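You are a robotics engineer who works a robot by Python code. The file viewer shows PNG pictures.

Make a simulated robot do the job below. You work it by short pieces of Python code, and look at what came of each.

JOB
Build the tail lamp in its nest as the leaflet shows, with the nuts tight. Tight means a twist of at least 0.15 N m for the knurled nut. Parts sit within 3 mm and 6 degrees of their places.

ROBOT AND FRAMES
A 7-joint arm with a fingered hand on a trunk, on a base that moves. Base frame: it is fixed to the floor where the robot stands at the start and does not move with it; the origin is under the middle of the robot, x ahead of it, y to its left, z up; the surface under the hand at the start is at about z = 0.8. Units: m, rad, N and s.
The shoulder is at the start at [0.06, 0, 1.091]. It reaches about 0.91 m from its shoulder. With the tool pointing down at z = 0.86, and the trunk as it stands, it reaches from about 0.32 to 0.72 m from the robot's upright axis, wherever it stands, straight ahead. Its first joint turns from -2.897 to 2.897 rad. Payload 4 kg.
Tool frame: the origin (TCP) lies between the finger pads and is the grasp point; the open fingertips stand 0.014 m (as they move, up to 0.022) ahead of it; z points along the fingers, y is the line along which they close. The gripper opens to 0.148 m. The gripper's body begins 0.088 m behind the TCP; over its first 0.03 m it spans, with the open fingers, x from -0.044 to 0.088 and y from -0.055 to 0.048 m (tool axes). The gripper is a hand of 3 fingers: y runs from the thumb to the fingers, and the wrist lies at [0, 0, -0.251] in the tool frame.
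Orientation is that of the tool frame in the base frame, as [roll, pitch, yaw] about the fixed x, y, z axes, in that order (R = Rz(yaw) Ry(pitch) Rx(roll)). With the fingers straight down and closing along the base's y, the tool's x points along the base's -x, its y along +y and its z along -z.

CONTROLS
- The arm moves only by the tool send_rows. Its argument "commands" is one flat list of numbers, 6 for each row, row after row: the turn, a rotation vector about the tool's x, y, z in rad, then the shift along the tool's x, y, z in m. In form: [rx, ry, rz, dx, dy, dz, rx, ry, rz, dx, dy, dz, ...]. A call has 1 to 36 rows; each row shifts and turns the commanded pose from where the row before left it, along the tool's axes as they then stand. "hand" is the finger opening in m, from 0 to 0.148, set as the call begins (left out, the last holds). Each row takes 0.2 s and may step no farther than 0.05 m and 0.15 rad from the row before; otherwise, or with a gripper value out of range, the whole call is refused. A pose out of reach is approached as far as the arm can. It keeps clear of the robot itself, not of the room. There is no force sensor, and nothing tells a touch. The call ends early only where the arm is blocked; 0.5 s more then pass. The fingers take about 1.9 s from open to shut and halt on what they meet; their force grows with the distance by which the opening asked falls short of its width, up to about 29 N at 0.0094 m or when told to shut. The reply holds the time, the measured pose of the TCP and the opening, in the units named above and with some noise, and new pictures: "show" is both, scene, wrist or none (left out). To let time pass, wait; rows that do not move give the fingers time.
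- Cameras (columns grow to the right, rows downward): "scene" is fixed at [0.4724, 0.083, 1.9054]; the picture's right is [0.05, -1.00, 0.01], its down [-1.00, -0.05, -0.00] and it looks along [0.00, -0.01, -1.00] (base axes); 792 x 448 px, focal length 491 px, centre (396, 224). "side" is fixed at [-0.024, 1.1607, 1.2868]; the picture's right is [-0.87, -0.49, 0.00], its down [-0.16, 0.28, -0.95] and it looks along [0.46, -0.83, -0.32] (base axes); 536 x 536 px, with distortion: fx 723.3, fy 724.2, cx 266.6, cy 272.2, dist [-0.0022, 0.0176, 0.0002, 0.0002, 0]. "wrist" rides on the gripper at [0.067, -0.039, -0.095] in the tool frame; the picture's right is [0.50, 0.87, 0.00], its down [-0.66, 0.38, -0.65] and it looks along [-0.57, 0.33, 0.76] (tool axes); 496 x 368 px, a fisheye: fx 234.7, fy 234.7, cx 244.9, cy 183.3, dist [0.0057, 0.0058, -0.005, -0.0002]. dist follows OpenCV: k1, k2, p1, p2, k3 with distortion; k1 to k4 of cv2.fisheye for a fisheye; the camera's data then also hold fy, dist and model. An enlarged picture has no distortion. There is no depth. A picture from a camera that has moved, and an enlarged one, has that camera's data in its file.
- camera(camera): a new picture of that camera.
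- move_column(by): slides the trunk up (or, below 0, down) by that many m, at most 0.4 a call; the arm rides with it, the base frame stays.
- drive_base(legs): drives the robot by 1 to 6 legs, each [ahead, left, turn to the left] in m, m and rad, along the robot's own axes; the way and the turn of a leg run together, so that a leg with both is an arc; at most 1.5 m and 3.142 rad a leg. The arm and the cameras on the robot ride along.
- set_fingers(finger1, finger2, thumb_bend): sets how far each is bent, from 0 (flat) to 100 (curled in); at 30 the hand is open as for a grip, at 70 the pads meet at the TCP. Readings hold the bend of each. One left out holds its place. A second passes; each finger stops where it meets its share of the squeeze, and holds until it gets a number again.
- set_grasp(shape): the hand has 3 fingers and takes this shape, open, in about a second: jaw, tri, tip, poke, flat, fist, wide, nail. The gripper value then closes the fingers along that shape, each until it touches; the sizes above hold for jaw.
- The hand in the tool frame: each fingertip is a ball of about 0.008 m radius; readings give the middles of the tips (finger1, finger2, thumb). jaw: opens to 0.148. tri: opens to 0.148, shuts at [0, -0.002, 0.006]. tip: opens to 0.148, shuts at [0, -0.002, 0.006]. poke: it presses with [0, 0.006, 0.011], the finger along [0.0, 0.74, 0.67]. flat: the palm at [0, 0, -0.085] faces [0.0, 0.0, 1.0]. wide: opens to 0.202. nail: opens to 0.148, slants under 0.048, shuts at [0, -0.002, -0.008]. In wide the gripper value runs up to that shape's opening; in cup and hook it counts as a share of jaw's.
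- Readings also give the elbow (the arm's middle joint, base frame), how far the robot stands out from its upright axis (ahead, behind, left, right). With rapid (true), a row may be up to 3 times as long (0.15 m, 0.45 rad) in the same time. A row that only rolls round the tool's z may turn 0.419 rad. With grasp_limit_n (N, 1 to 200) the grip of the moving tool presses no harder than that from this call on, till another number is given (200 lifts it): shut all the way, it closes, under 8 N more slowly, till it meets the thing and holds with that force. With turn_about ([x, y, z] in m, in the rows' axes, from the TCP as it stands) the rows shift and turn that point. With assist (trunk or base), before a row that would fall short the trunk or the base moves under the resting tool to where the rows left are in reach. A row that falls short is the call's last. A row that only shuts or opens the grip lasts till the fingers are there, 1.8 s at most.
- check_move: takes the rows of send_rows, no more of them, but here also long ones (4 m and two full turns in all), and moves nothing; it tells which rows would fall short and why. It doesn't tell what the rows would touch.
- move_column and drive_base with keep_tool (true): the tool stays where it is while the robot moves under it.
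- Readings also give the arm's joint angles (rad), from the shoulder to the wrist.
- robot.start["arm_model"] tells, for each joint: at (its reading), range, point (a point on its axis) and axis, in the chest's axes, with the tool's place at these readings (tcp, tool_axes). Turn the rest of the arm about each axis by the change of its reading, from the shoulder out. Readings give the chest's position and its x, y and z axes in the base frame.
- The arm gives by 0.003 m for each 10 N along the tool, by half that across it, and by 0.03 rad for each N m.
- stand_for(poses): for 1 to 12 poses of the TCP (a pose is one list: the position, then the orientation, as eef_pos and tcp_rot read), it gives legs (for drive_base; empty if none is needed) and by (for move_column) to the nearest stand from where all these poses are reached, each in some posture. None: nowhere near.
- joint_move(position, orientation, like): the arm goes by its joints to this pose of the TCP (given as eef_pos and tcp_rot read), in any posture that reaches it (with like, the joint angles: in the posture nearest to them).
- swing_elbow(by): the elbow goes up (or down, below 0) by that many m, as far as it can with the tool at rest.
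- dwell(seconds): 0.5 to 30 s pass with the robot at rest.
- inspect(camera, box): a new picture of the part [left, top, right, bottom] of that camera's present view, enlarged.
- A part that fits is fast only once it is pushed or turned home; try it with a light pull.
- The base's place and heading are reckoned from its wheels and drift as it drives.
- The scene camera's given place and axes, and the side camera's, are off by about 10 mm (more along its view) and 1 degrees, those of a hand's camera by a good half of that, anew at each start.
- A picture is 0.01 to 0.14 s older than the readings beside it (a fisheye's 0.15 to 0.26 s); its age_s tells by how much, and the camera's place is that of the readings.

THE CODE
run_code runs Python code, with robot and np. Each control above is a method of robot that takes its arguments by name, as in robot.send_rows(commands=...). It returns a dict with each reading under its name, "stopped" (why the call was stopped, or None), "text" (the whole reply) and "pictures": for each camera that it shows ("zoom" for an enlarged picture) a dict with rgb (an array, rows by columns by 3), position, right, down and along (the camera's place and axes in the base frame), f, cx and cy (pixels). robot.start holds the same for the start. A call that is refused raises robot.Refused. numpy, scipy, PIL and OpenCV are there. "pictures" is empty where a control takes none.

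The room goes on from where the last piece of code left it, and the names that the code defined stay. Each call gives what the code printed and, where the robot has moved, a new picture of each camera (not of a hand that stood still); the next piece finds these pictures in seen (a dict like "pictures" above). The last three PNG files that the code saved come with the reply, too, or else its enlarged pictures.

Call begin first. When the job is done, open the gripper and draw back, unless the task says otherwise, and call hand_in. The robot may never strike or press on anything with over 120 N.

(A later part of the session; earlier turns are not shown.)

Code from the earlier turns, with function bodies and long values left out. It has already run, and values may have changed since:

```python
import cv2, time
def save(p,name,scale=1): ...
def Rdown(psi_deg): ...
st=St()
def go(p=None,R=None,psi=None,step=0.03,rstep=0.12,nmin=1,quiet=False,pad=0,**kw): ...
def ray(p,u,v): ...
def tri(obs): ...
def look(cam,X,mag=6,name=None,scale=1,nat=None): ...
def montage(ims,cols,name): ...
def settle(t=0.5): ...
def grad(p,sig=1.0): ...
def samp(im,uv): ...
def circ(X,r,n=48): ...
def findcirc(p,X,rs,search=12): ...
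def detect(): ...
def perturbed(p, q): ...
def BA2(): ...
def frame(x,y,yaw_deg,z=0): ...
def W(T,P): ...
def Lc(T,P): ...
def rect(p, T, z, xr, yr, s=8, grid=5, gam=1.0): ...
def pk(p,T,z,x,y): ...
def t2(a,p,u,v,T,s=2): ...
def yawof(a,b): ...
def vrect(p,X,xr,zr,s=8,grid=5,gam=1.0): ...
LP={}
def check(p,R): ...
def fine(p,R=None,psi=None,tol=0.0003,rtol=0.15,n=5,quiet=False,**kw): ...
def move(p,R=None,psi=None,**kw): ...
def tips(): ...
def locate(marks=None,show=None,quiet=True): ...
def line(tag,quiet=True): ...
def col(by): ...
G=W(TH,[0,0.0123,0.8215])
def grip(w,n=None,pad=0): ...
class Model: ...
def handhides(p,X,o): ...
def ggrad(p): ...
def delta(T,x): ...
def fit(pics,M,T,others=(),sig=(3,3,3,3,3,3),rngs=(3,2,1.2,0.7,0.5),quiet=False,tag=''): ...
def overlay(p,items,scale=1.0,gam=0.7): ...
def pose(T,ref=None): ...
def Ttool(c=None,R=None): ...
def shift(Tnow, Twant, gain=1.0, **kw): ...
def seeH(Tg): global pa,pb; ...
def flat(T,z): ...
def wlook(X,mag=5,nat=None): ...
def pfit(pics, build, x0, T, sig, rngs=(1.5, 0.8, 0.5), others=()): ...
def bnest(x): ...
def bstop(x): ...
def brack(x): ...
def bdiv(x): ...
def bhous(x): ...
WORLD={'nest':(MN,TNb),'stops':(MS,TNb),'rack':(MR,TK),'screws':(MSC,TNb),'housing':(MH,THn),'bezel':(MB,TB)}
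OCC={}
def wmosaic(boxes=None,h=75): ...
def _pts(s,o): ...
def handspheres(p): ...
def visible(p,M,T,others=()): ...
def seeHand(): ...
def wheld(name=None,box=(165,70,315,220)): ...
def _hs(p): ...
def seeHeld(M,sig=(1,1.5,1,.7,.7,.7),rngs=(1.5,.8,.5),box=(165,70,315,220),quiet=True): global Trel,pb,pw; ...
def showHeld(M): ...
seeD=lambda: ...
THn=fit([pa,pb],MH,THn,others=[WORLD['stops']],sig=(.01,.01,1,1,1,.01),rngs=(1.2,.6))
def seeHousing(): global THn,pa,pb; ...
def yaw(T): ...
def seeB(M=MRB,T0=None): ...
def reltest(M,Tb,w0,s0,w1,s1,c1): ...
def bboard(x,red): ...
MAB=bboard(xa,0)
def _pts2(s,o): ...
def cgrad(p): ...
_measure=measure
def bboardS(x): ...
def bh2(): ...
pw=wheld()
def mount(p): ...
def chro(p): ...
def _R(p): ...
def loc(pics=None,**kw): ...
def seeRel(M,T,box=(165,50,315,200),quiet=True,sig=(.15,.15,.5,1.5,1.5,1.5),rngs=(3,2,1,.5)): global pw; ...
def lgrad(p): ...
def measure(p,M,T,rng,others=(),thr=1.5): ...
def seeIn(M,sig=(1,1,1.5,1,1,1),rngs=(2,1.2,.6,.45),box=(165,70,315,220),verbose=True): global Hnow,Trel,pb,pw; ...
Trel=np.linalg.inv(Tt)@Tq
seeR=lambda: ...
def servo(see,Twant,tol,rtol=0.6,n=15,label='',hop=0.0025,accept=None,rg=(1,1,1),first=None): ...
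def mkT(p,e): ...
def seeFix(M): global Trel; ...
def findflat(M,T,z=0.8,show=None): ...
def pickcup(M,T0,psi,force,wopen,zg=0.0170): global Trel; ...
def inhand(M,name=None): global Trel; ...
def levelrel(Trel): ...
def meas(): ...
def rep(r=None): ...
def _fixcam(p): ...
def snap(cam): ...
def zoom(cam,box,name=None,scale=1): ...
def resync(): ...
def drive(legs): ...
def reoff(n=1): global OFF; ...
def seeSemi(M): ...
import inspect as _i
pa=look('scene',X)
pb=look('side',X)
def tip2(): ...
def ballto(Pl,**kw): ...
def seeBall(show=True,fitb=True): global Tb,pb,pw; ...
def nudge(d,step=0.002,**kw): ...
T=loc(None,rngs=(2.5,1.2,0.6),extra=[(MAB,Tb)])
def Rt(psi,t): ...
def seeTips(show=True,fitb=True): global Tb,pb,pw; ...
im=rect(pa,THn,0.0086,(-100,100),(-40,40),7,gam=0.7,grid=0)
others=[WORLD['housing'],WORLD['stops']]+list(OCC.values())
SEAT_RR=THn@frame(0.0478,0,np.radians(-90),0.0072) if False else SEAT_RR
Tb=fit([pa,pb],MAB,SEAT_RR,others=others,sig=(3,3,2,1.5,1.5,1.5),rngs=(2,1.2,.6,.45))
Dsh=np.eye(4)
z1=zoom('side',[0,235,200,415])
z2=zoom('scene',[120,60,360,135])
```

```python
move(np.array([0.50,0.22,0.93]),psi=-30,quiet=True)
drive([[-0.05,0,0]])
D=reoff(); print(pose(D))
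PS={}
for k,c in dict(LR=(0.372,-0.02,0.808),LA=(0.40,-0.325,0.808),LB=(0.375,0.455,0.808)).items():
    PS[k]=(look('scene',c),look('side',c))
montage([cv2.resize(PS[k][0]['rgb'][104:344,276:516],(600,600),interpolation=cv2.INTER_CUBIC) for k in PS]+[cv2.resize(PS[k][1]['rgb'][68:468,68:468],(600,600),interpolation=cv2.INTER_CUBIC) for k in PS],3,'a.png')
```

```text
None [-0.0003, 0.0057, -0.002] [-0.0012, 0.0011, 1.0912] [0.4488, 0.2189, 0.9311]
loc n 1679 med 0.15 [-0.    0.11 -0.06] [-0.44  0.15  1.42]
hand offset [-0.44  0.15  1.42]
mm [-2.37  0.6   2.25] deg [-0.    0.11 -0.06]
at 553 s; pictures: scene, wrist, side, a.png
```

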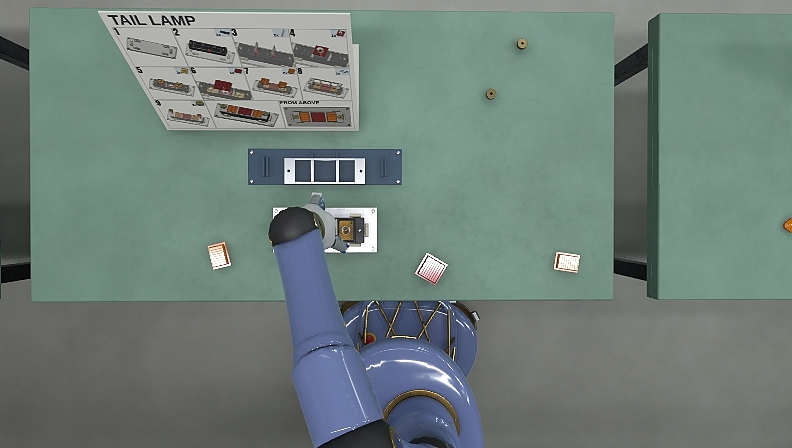

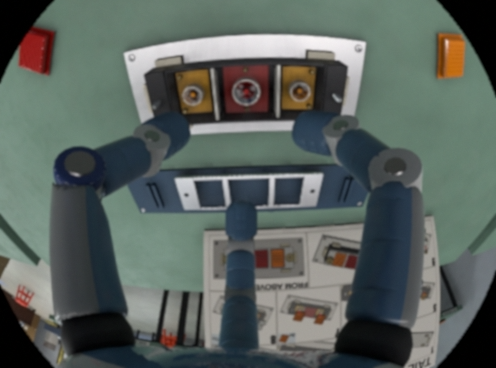

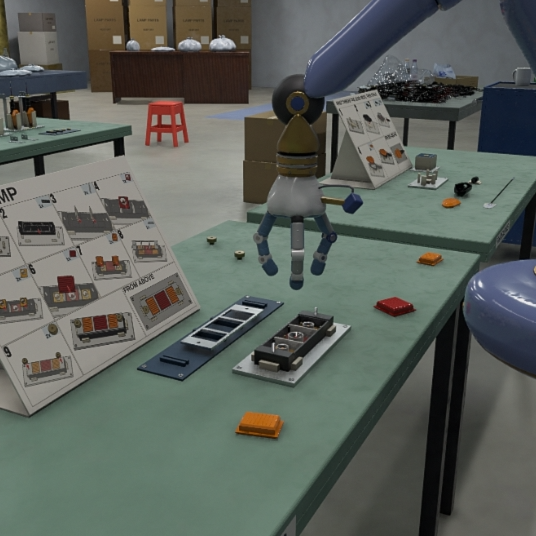

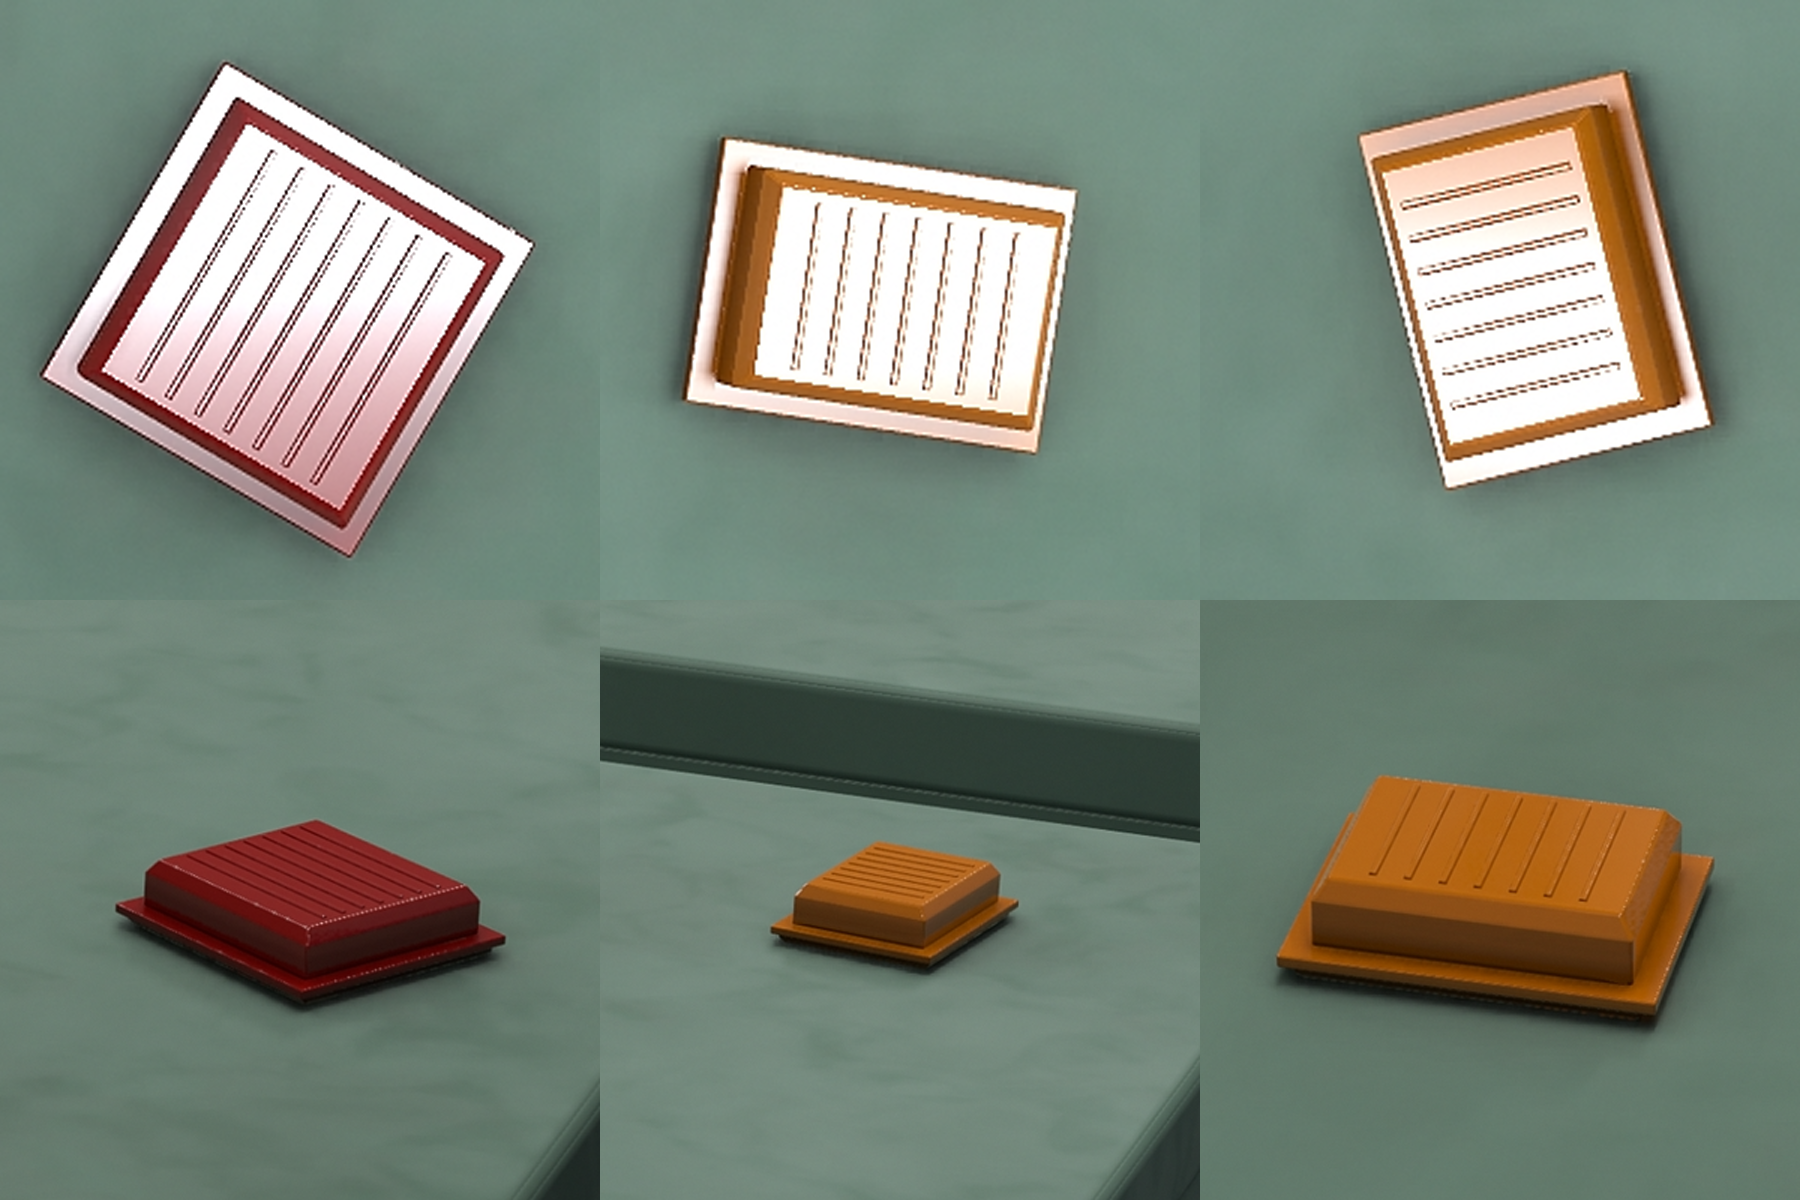

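```python
def sc(u,v,c): return ((u-600*c)/2.5+276,v/2.5+104)
def sd(u,v,c): return ((u-600*c)/1.5+68,(v-600)/1.5+68)
pairs=[((1277,955),(1359,134)),((1658,1003),(1447,488)),((1713,856),(1711,424)),((1350,814),(1625,70)),((1331,877),(1382,171)),((1617,913),(1450,443)),((1662,808),(1641,398)),((1379,775),(1572,127))]
for a,b in pairs:
    try: print(tri([(PS['LB'][1],sd(*a,2)),(PS['LB'][0],sc(*b,2))]))
    except Exception as e: print(e); break
```

```text
not enough values to unpack (expected 3, got 2)
at 553 s; pictures: none, as the robot has not moved
```

```python
Q=np.array([tri([(PS['LB'][1],)+sd(*a,2),(PS['LB'][0],)+sc(*b,2)]) for a,b in pairs]); print((Q*1000).round(1))
c=Q[:4].mean(0); e=Q[0]-Q[1]+Q[3]-Q[2]; yl=np.degrees(np.arctan2(e[1],e[0])); print(c,yl)
TL={'LB':frame(c[0],c[1],yl-90,0.8)}
print((Lc(TL['LB'],Q)*1000).round(1))
for (u,v) in [(1312,943),(1632,984),(1312,902),(1633,941),(1278,966),(1658,1014),(1292,976),(1645,1021)]:
    o,d=ray(PS['LB'][1],*sd(u,v,2)); o=Lc(TL['LB'],o); d=d@TL['LB'][:3,:3]
    print((u,v),[( (o+d*(x/1000-o[0])/d[0])*1000).round(1).tolist() for x in (-16,-18,-19.8)])
```

```text
[[398.1 477.5 804.5]
 [346.4 462.1 804.6]
 [357.9 424.  804.7]
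 [409.4 439.2 804.2]
 [393.6 470.4 814.5]
 [354.5 458.7 814.5]
 [362.4 431.3 814.8]
 [401.7 443.3 814.8]]
[0.378  0.4507 0.8045] 16.491269340514226
[[-20.   26.9   4.5]
 [-19.9 -27.    4.6]
 [ 19.9 -26.8   4.7]
 [ 20.   26.9   4.2]
 [-14.4  20.6  14.5]
 [-14.4 -20.3  14.5]
 [ 14.2 -20.5  14.8]
 [ 13.9  20.6  14.8]]
(1312, 943) [[-16.0, 22.9, 4.6], [-18.0, 22.3, 5.9], [-19.8, 21.8, 7.0]]
(1632, 984) [[-16.0, -22.9, 4.6], [-18.0, -23.3, 5.9], [-19.8, -23.7, 7.0]]
(1312, 902) [[-16.0, 22.8, 11.2], [-18.0, 22.3, 12.4], [-19.8, 21.8, 13.5]]
(1633, 941) [[-16.0, -23.0, 11.4], [-18.0, -23.4, 12.7], [-19.8, -23.8, 13.8]]
(1278, 966) [[-16.0, 27.8, 0.2], [-18.0, 27.3, 1.5], [-19.8, 26.8, 2.6]]
(1658, 1014) [[-16.0, -26.6, 0.4], [-18.0, -27.0, 1.7], [-19.8, -27.4, 2.8]]
(1292, 976) [[-16.0, 25.8, -1.1], [-18.0, 25.3, 0.2], [-19.8, 24.8, 1.3]]
(1645, 1021) [[-16.0, -24.8, -1.0], [-18.0, -25.2, 0.3], [-19.8, -25.6, 1.4]]
at 553 s; pictures: none, as the robot has not moved
```

```python
def lensM(x,lip=False):
    fx,fy,z0,z1,bx,by,zs,tx,ty,zt=x; M=Model()
    M.box(-fx,fx,-fy,fy,z0,z1,edges='tb'); M.boxes.append(np.array([[-bx,-by,z1],[bx,by,zs]])/1000); M.boxes.append(np.array([[-tx,-ty,z1],[tx,ty,zt]])/1000)
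    M.boxes.append(np.array([[-(fx-2),-25,0],[fx-2,25,z0]])/1000)
    S=[(-1,-1),(1,-1),(1,1),(-1,1)]; N=[(0,-1,0),(1,0,0),(0,1,0),(-1,0,0)]
    def ch(n): return tuple((np.array(n)*0.83+np.array([0,0,0.56])))
    for i in range(4):
        a,b=S[i],S[(i+1)%4]; n=N[i]
        M.seg((a[0]*bx,a[1]*by,zs),(b[0]*bx,b[1]*by,zs),n,ch(n),m=1.5)
        M.seg((a[0]*tx,a[1]*ty,zt),(b[0]*tx,b[1]*ty,zt),ch(n),(0,0,1),m=1.5)
        M.seg((a[0]*bx,a[1]*by,z1+0.001),(b[0]*bx,b[1]*by,z1+0.001),n,n,m=1.5)
        M.seg((a[0]*bx,a[1]*by,z1),(a[0]*bx,a[1]*by,zs),n,N[i-1],ds=1.5,m=1.2)
    return M
xa=np.array([19.95,26.9,2.7,4.5,16.0,22.9,11.3,14.15,20.5,14.6]); xr=np.array([27.1,26.9,2.7,4.5,23.2,22.9,11.3,20.8,20.5,14.6])
TL['LA']=frame(0.4006,-0.3231,-5.7,0.8); TL['LR']=frame(0.3728,-0.0186,-27.7,0.8)
for it in range(2):
    for k,x in (('LB',xa),('LA',xa),('LR',xr)):
        TL[k]=fit(PS[k],lensM(x),TL[k],sig=(.01,.01,2,2,2,.01),rngs=(3,2,1,.5) if it==0 else (1,.5),tag=k)
    xa=pfit(PS['LB'],lensM,xa,TL['LB'],[.3]*10,rngs=(.8,.5)); xr=pfit(PS['LR'],lensM,xr,TL['LR'],[.5]*10,rngs=(1.2,.8,.5))
MLA=lensM(xa); MLR=lensM(xr); ML=dict(LA=MLA,LB=MLA,LR=MLR)
montage([overlay(PS[k][0],[(ML[k],TL[k])],2.5)[260:860,690:1290] for k in PS]+[overlay(PS[k][1],[(ML[k],TL[k])],1.5)[102:702,102:702] for k in PS],3,'a.png')
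print({k:pose(v) for k,v in TL.items()})
```

```text
LB fit n 524 med 0.12 d deg [ 0.   -0.    0.01] mm [-0.21 -0.1  -0.  ] sd [0.01 0.01 0.09] [0.03 0.02 0.01]
LA fit n 515 med 0.19 d deg [-0.   -0.   -0.03] mm [-0.7   0.28  0.  ] sd [0.01 0.01 0.11] [0.03 0.04 0.01]
LR fit n 615 med 0.19 d deg [-0.   -0.    0.13] mm [-1.88 -1.8   0.  ] sd [0.01 0.01 0.09] [0.04 0.03 0.01]
sizes [19.88 26.74  2.71  4.51 16.41 22.98 11.56 14.25 20.48 14.54] med 0.069 543
sizes [27.07 26.59  2.67  4.25 23.64 22.9  11.73 21.5  20.51 14.35] med 0.093 619
LB fit n 532 med 0.06 d deg [ 0. -0. -0.] mm [0.01 0.02 0.  ] sd [0.01 0.01 0.07] [0.02 0.02 0.01]
LA fit n 515 med 0.15 d deg [-0.   -0.    0.04] mm [0.07 0.07 0.  ] sd [0.01 0.01 0.09] [0.03 0.03 0.01]
LR fit n 615 med 0.08 d deg [-0.   -0.   -0.09] mm [-0.05  0.05  0.  ] sd [0.01 0.01 0.07] [0.03 0.02 0.01]
sizes [19.88 26.73  2.7   4.53 16.43 22.98 11.56 14.25 20.48 14.55] med 0.059 543
sizes [27.01 26.59  2.67  4.27 23.69 22.92 11.77 21.46 20.5  14.38] med 0.092 627
{'LB': 'mm [377.85 450.9  800.  ] deg [  0.    -0.   -73.51]', 'LA': 'mm [ 400.01 -322.68  800.  ] deg [-0.   -0.   -5.69]', 'LR': 'mm [370.28 -19.26 800.  ] deg [ -0.    -0.   -27.66]'}
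at 553 s; pictures: a.png
```

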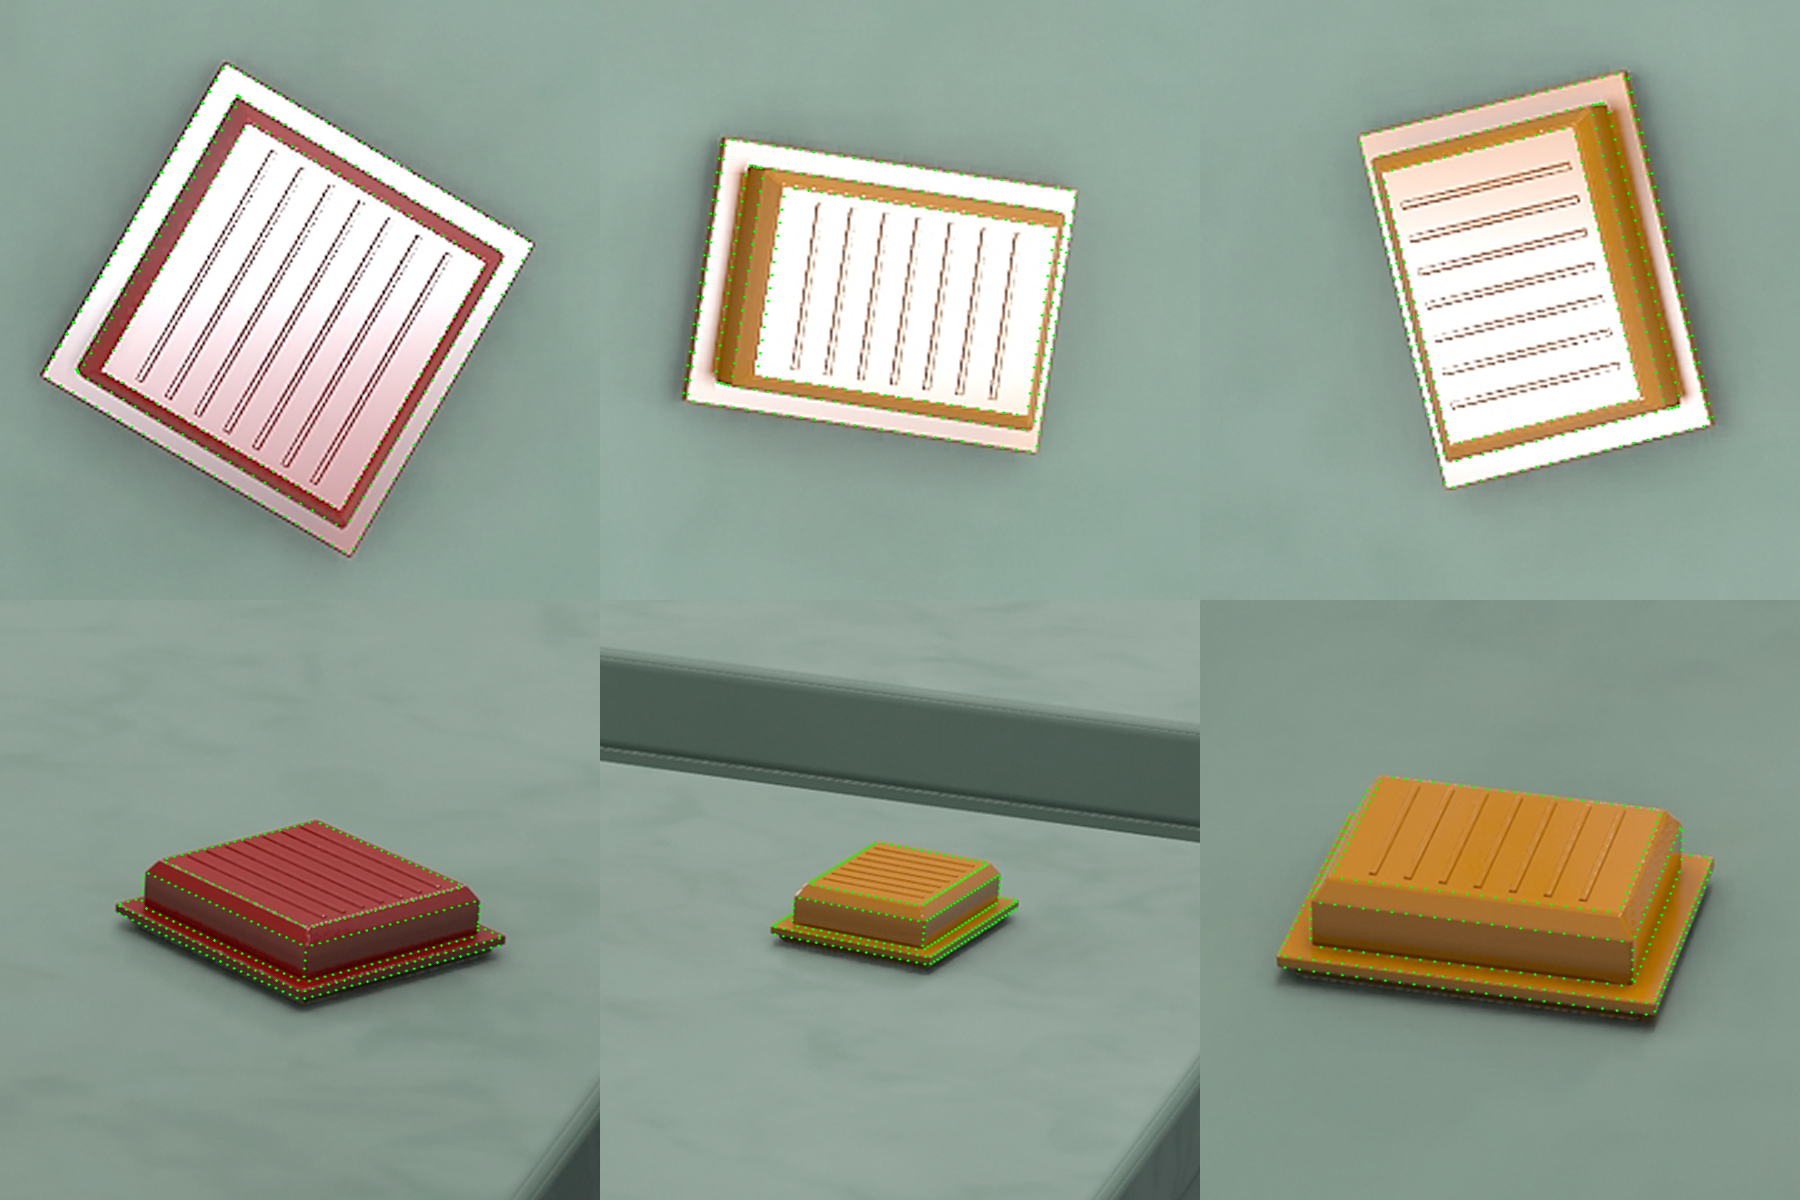

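```python
def lensG(T,psi,zb=0.0116,yoff=0.0173):
    R=Rdown(psi); return W(T,[0,0,zb])-R@np.array([0,yoff,0.0059]),R
psi=yawof(TL['LR'])+90; print(psi)
G,R=lensG(TL['LR'],psi)
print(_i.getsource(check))
move(np.array([0.42,0.08,0.92]),psi=20,quiet=True,hand=0.066,grasp_limit_n=20)
check(G,R)
move(G+[0,0,0.07],R=R,quiet=True); move(G+[0,0,0.022],R=R,step=0.012,pad=2); settle()
BOXL=(165,85,335,255)
T=seeRel(MLR,TL['LR'],box=BOXL,quiet=False,sig=(.1,.1,.5,1.5,1.5,1.)); print(pose(T),tips(),st.r['joint angles'])
save(overlay(pw,[(MLR,st.Ta)],2),'a.png')
```

```text
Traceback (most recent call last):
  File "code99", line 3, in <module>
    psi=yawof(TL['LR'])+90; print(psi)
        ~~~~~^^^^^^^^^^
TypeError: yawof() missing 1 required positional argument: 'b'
at 553 s; pictures: none, as the robot has not moved
```

```python
def yw(T): return np.degrees(np.arctan2(T[1,0],T[0,0]))
psi=yw(TL['LR'])+90; print(psi)
G,R=lensG(TL['LR'],psi)
move(np.array([0.42,0.08,0.92]),psi=20,quiet=True,hand=0.066,grasp_limit_n=20)
print(check(G,R))
move(G+[0,0,0.07],R=R,quiet=True); move(G+[0,0,0.022],R=R,step=0.012,pad=2); settle()
BOXL=(165,85,335,255)
T=seeRel(MLR,TL['LR'],box=BOXL,quiet=False,sig=(.1,.1,.5,1.5,1.5,1.)); print(pose(T),tips(),st.r['joint angles'])
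save(overlay(pw,[(MLR,st.Ta)],2),'a.png')
```

```text
62.3435202583897
every row is in reach
fingertips at the last pose, as now bent (base frame): [[0.351, -0.049, 0.812], [0.383, 0.013, 0.813], [0.422, -0.047, 0.812]]
t 558.0 pos [ 0.3866 -0.0282  0.8407] psi 62.14 err mm [ 1.  -0.9  1.2] rot err [-0.13  0.24 -0.2 ] w 0.0665 
 fit n 204 med 0.19 d deg [0.   0.02 0.24] mm [-1.32  0.19  0.2 ] sd [0.1  0.1  0.14] [0.07 0.1  0.16]
mm [387.62 -27.77 839.32] deg [ 179.91   -0.31 -118.02] [[35.2, 21.3, 6.3], [-34.8, 21.0, 4.7], [0.2, -40.8, 5.2]] [0.185, 0.445, 0.115, 2.328, -0.143, 0.377, -2.604]
at 559 s; pictures: scene, wrist, side, a.png
```

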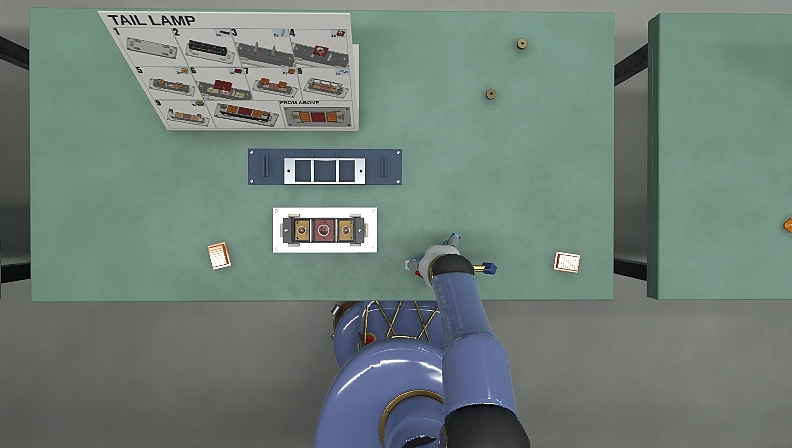

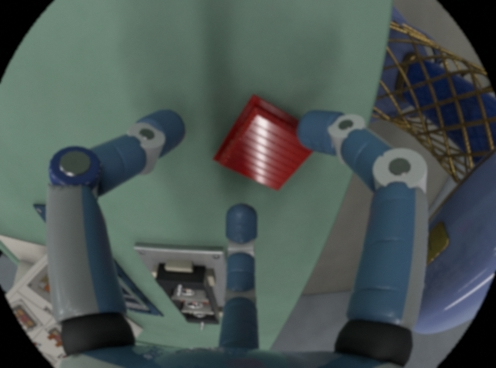

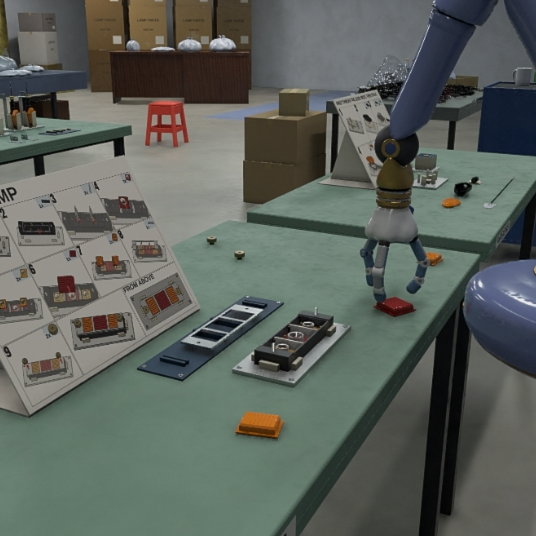

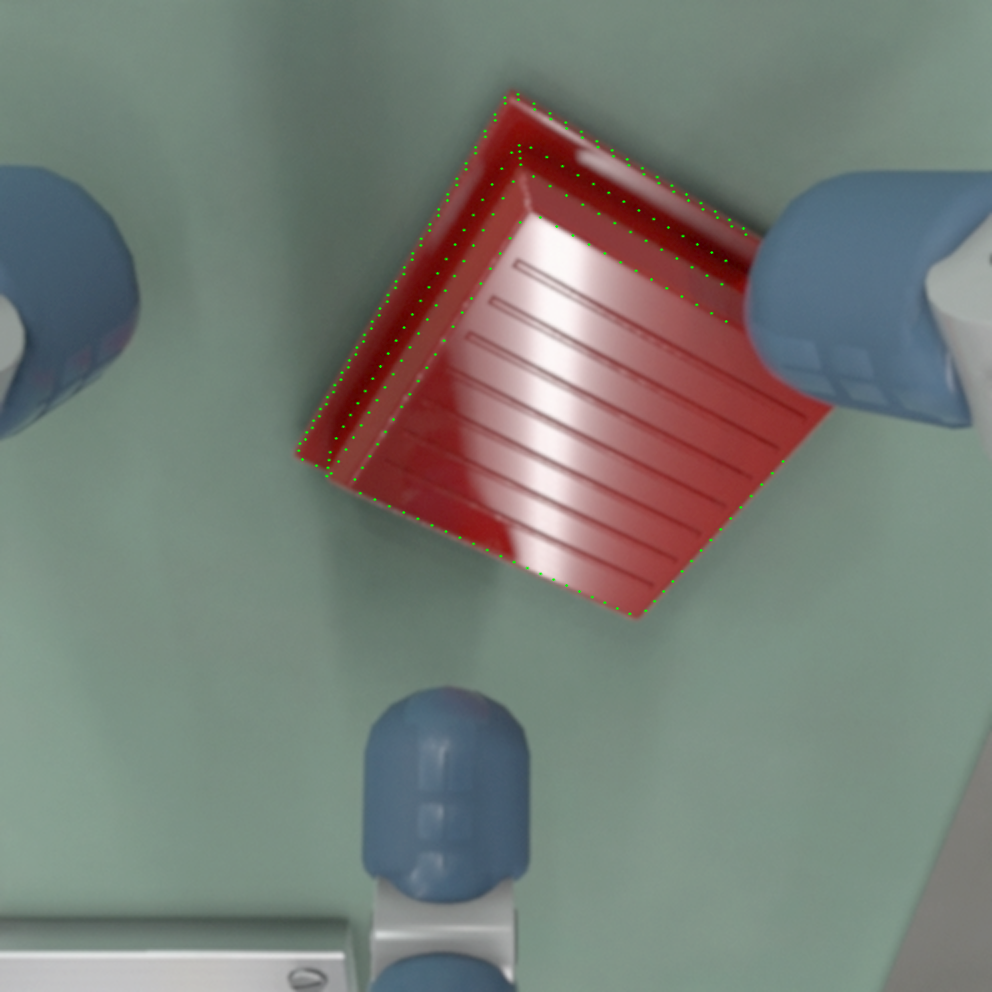

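```python
def pickLens(k,G,R,force=6,wclose=0.047):
    global Trel
    M=ML[k]; T0=TL[k]
    T=seeRel(M,T0,box=BOXL,sig=(.1,.1,.5,1.5,1.5,1.))
    shift(T,Ttool(G+[0,0,0.0005],R),step=0.004,pad=2)
    def see():
        settle(0.5); T=seeRel(M,T0,sig=(.1,.1,.5,1.5,1.5,.8),rngs=(3,2,1,.6,.45),box=BOXL); print('   read z',st.r['eef_pos'][2]); return T
    T,ok=servo(see,Ttool(G,R),[0.8,1.2,0.6],rtol=1.5,n=8,rg=(0,0,0))
    Trel=np.linalg.inv(T)@T0; print('before',pose(Trel))
    grip(wclose,force); settle(1.0); print(st.r['gripper_width'],st.r['bend'],tips())
def inhandL(M,name=None,sig=(3,2,3,2,2,1.)):
    global Trel,pw
    settle(0.5); pw=p=wheld(box=BOXL); Tt=Ttool(*p['tcp']); s=look('side',W(Tt@Trel,[0,0,.008]))
    Tq=fit([p],M,Tt@Trel,sig=sig,rngs=(3,2,1.2,.6,.45)); Trel=np.linalg.inv(Tt)@Tq; print('in hand',pose(Trel),tips())
    if name: save(np.hstack([overlay(p,[(M,Tq)],1.6)[:790,:790],overlay(s,[(M,Tq)],1.6)[34:824,34:824]]),name)
pickLens('LR',G,R); inhandL(MLR,'a.png')
go(st.p+[0,0,0.015],step=0.003,pad=1); inhandL(MLR,'b.png')
```

```text
read z 0.818
 0 e mm [1.09 0.22 0.06] deg [ 0.01 -0.08 -0.24] 
   read z 0.8182
 1 e mm [ 0.49 -0.77  0.06] deg [ 0.09 -0.05 -0.24] OK
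before mm [-0.55 18.1  17.41] deg [179.95  -0.09 -89.76]
grip t 563.6 w 0.0499 [56.0, 57.0, 57.0] [[29.2, 14.8, 6.7], [-29.8, 15.2, 6.5], [-0.8, -27.6, 3.9]]
0.0499 [56.0, 57.0, 57.0] [[29.2, 14.8, 6.7], [-29.8, 15.2, 6.5], [-0.8, -27.6, 3.9]]
 fit n 123 med 0.16 d deg [2.43 2.61 2.5 ] mm [-1.19  0.   -0.91] sd [0.57 0.41 0.18] [0.14 0.3  0.38]
in hand mm [-0.56 19.29 18.32] deg [-177.56   -2.65  -92.32] [[29.2, 14.8, 6.7], [-29.8, 15.2, 6.5], [-0.8, -27.6, 3.9]]
t 566.6 pos [ 0.3857 -0.0275  0.8323] psi 62.54 err mm [ 1.7 -1.2 -0.9] rot err [-0.12  0.06 -0.15] w 0.0495 
 fit n 119 med 0.18 d deg [-1.    1.27 -0.31] mm [-0.52 -0.09 -0.06] sd [0.52 0.43 0.2 ] [0.13 0.31 0.41]
in hand mm [-0.45 19.81 18.36] deg [-178.57   -3.92  -92.05] [[29.2, 14.8, 6.7], [-29.4, 14.0, 6.4], [-0.8, -27.6, 3.9]]
at 567 s; pictures: scene, wrist, side, a.png, b.png
```

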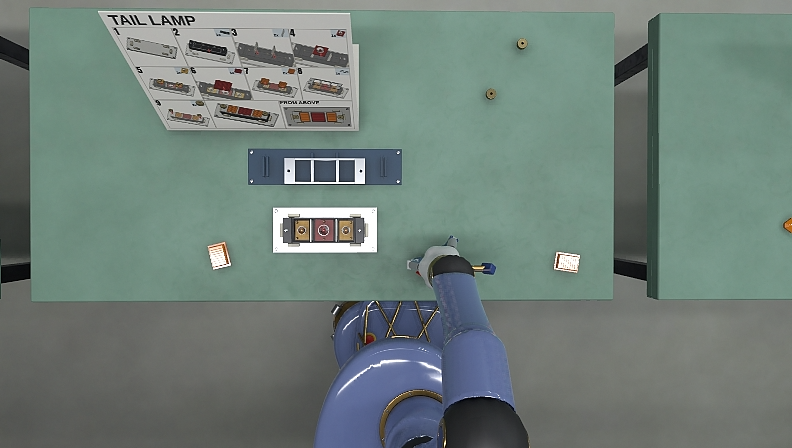

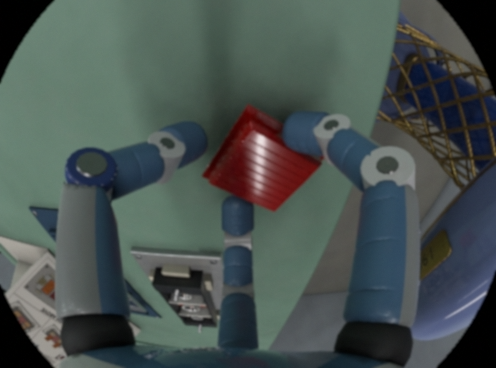

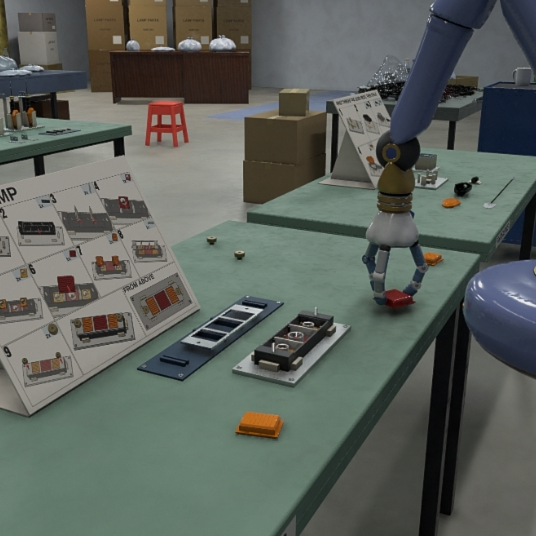

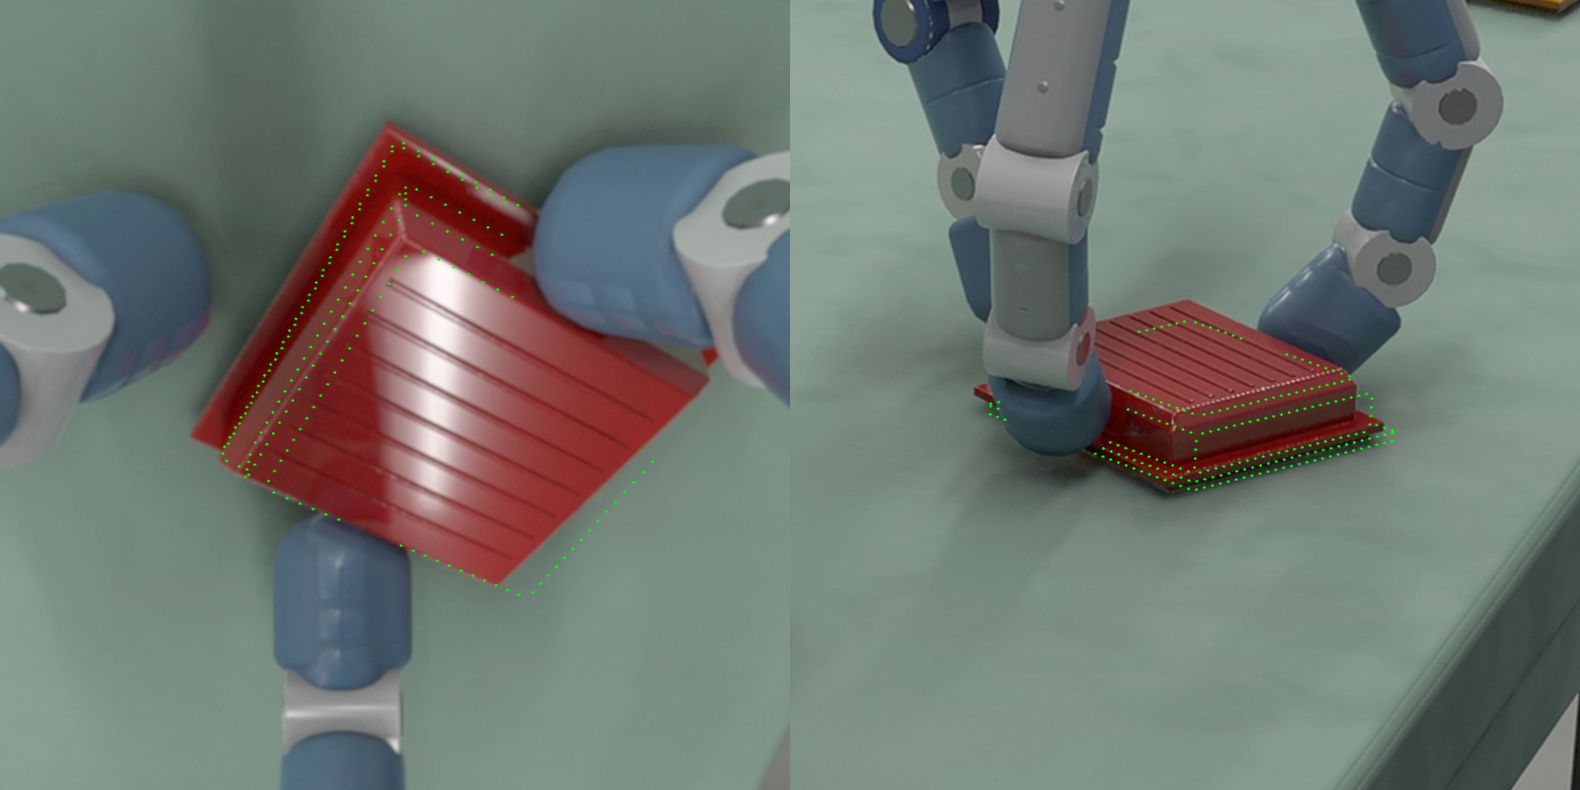

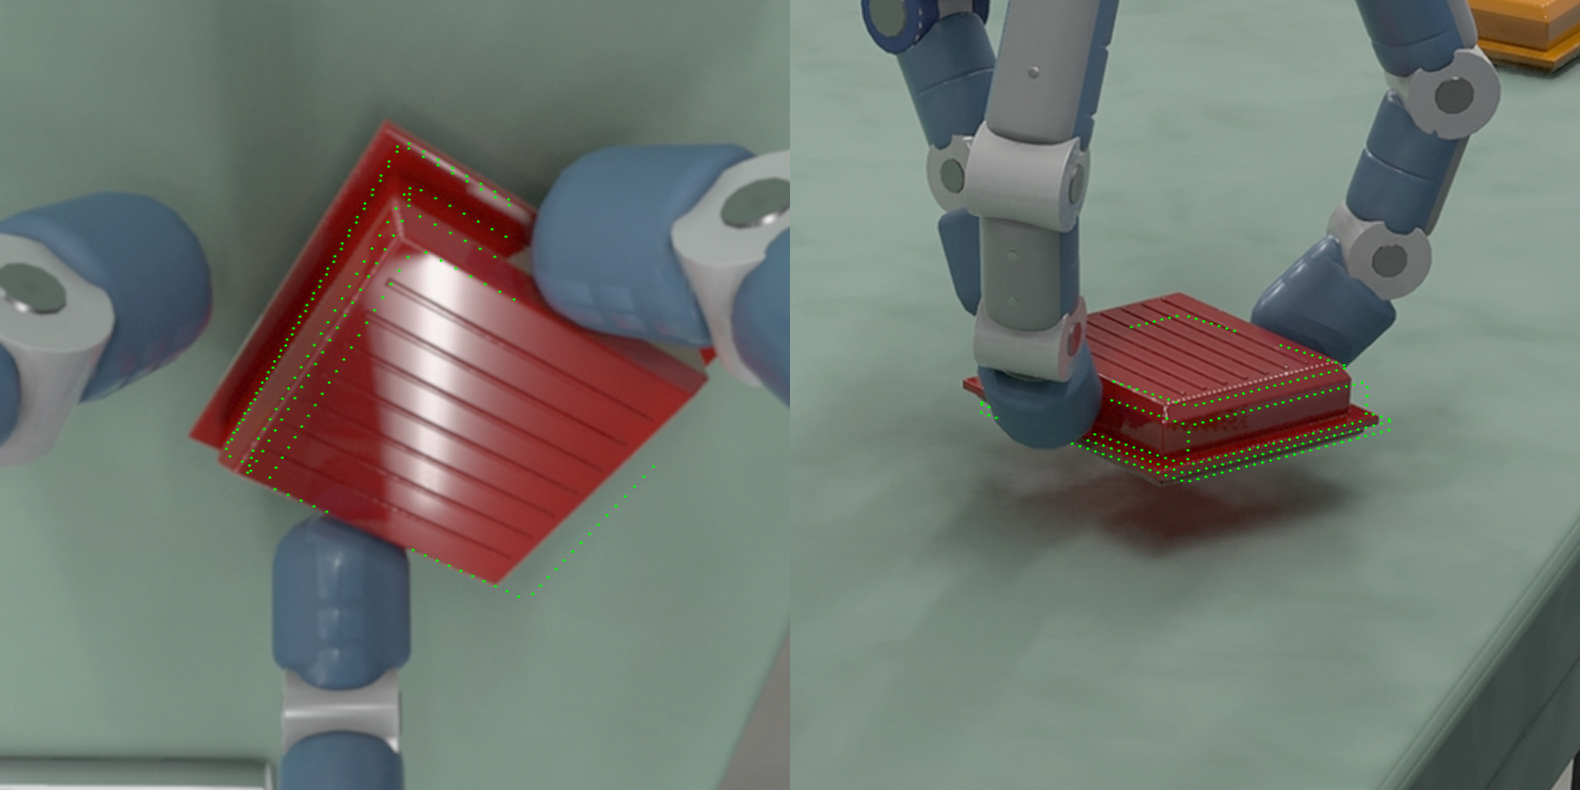

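```python
Trel=mkT([-0.5,14.8,17.6],[180,0,-89.76])
inhandL(MLR,sig=(2,2,3,2,2,1.)); inhandL(MLR,'a.png',sig=(2,2,3,1,1,1.))
```

```text
fit n 179 med 0.11 d deg [-0.58  1.42 -0.19] mm [-0.44 -0.04 -0.69] sd [0.4  0.26 0.14] [0.1  0.18 0.2 ]
in hand mm [-0.46 15.24 18.29] deg [179.42  -1.42 -89.57] [[29.2, 14.8, 6.7], [-29.4, 14.0, 6.4], [-0.8, -27.6, 3.9]]
 fit n 181 med 0.09 d deg [-0.02  0.09 -0.01] mm [ 0.  0. -0.] sd [0.38 0.26 0.13] [0.1  0.18 0.19]
in hand mm [-0.46 15.24 18.29] deg [179.4   -1.52 -89.55] [[29.2, 14.8, 6.7], [-29.4, 14.0, 6.4], [-0.8, -27.6, 3.9]]
at 568 s; pictures: scene, wrist, side, a.png
```

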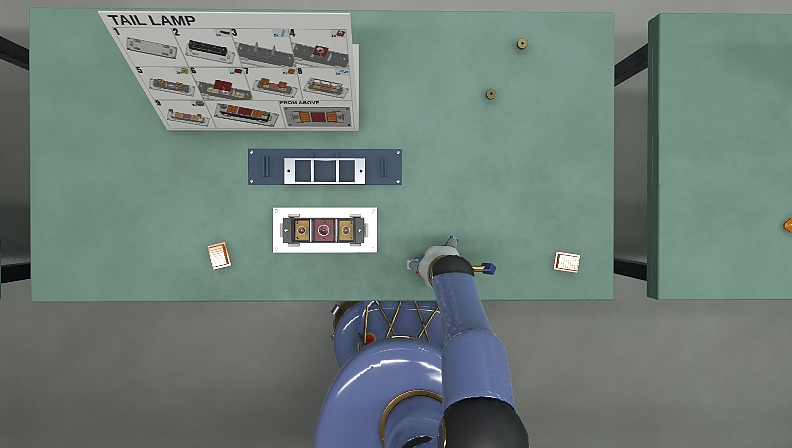

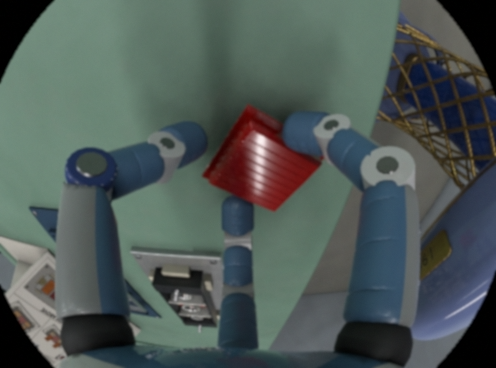

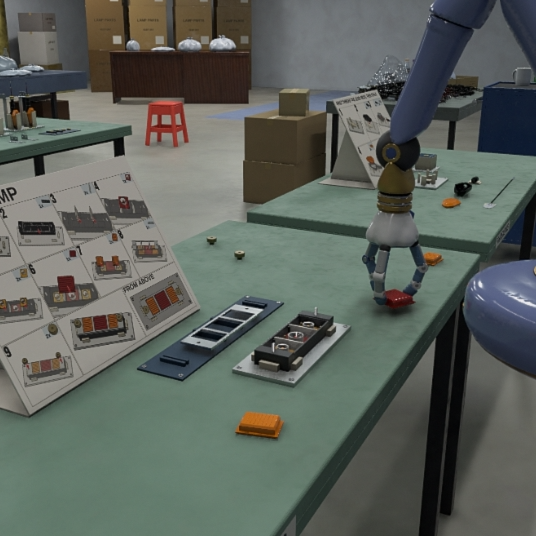

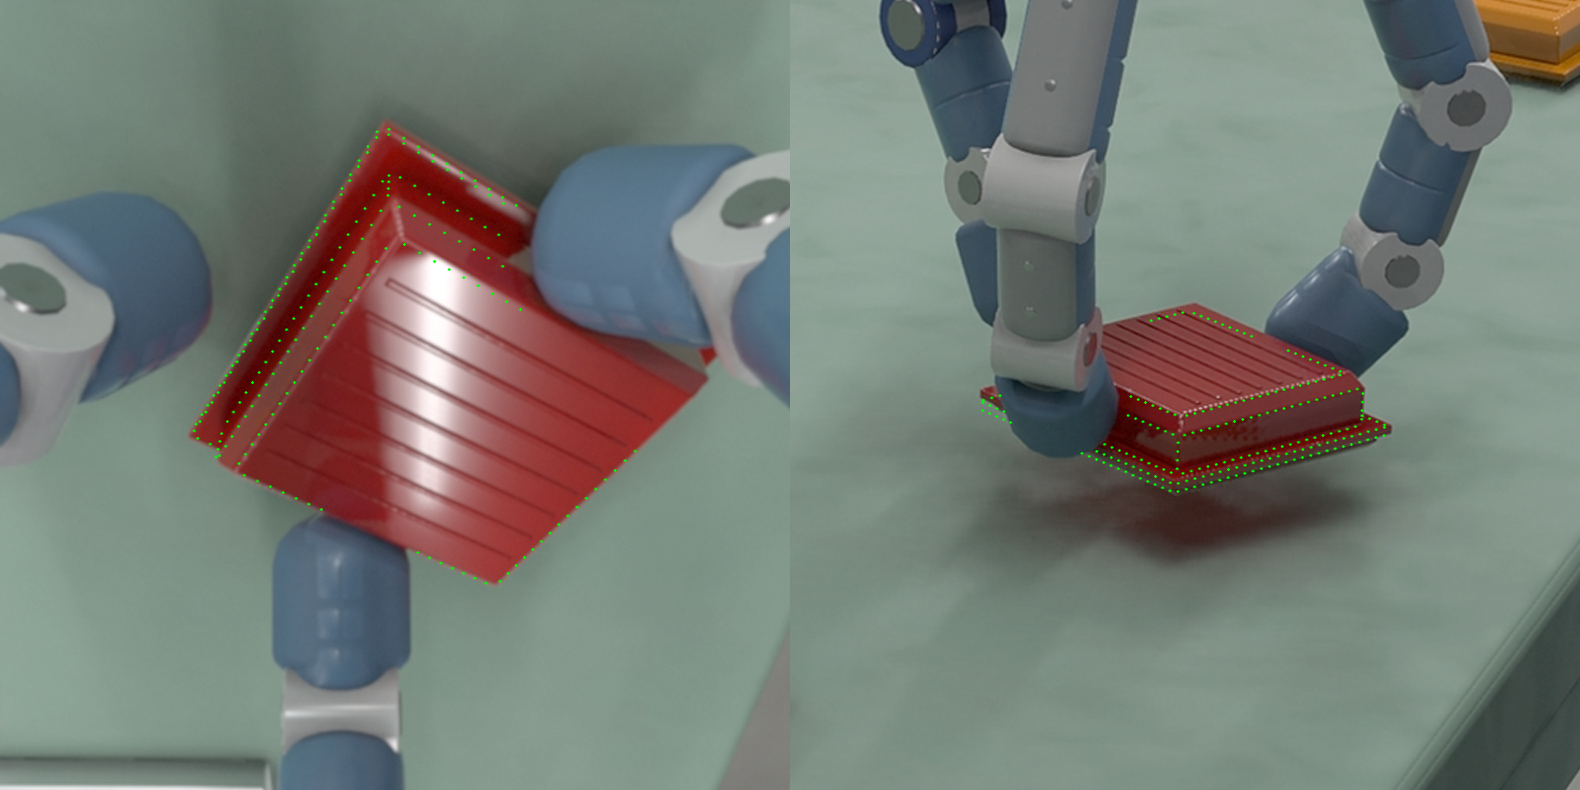

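```python
def seatL(x,h=0.0,flip=False): return THn@frame(x,0,180 if flip else 0,0.0193+h)
def carry(Twant,**kw):
    H=Twant@np.linalg.inv(Trel); return move(H[:3,3],R=H[:3,:3],**kw)
go(st.p+[0,0,0.06],step=0.015,quiet=True)
carry(seatL(0,0.06),step=0.025,quiet=True)
carry(seatL(0,0.010),step=0.01,pad=2)
T=seeIn(MLR,sig=(1.5,1.5,1.5,1,1,1),box=BOXL); print(pose(np.linalg.inv(seatL(0))@T)); 
def showH(M,name='a.png'):
    its=[(M,st.Td),WORLD['housing']]+list(OCC.values())
    save(np.hstack([overlay(pw,its,1.8)[:892,:892],overlay(pb,its,2.2)[143:1035,143:1035]]),name)
showH(MLR)
```

```text
t 573.3 pos [0.4461 0.2071 0.8569] psi 3.46 err mm [0.4 0.8 0.9] rot err [-0.42  0.16  0.16] w 0.0495 
      housing [-0.27  0.03] rel mm [-0.07 15.02 18.31] deg [-179.43   -0.42  -89.24] tips [[29.2, 14.8, 6.7], [-28.7, 14.2, 5.7], [-0.8, -27.6, 3.9]]
mm [ 1.46  0.38 10.17] deg [ 1.01 -1.39 -0.37]
at 574 s; pictures: scene, wrist, side, a.png
```

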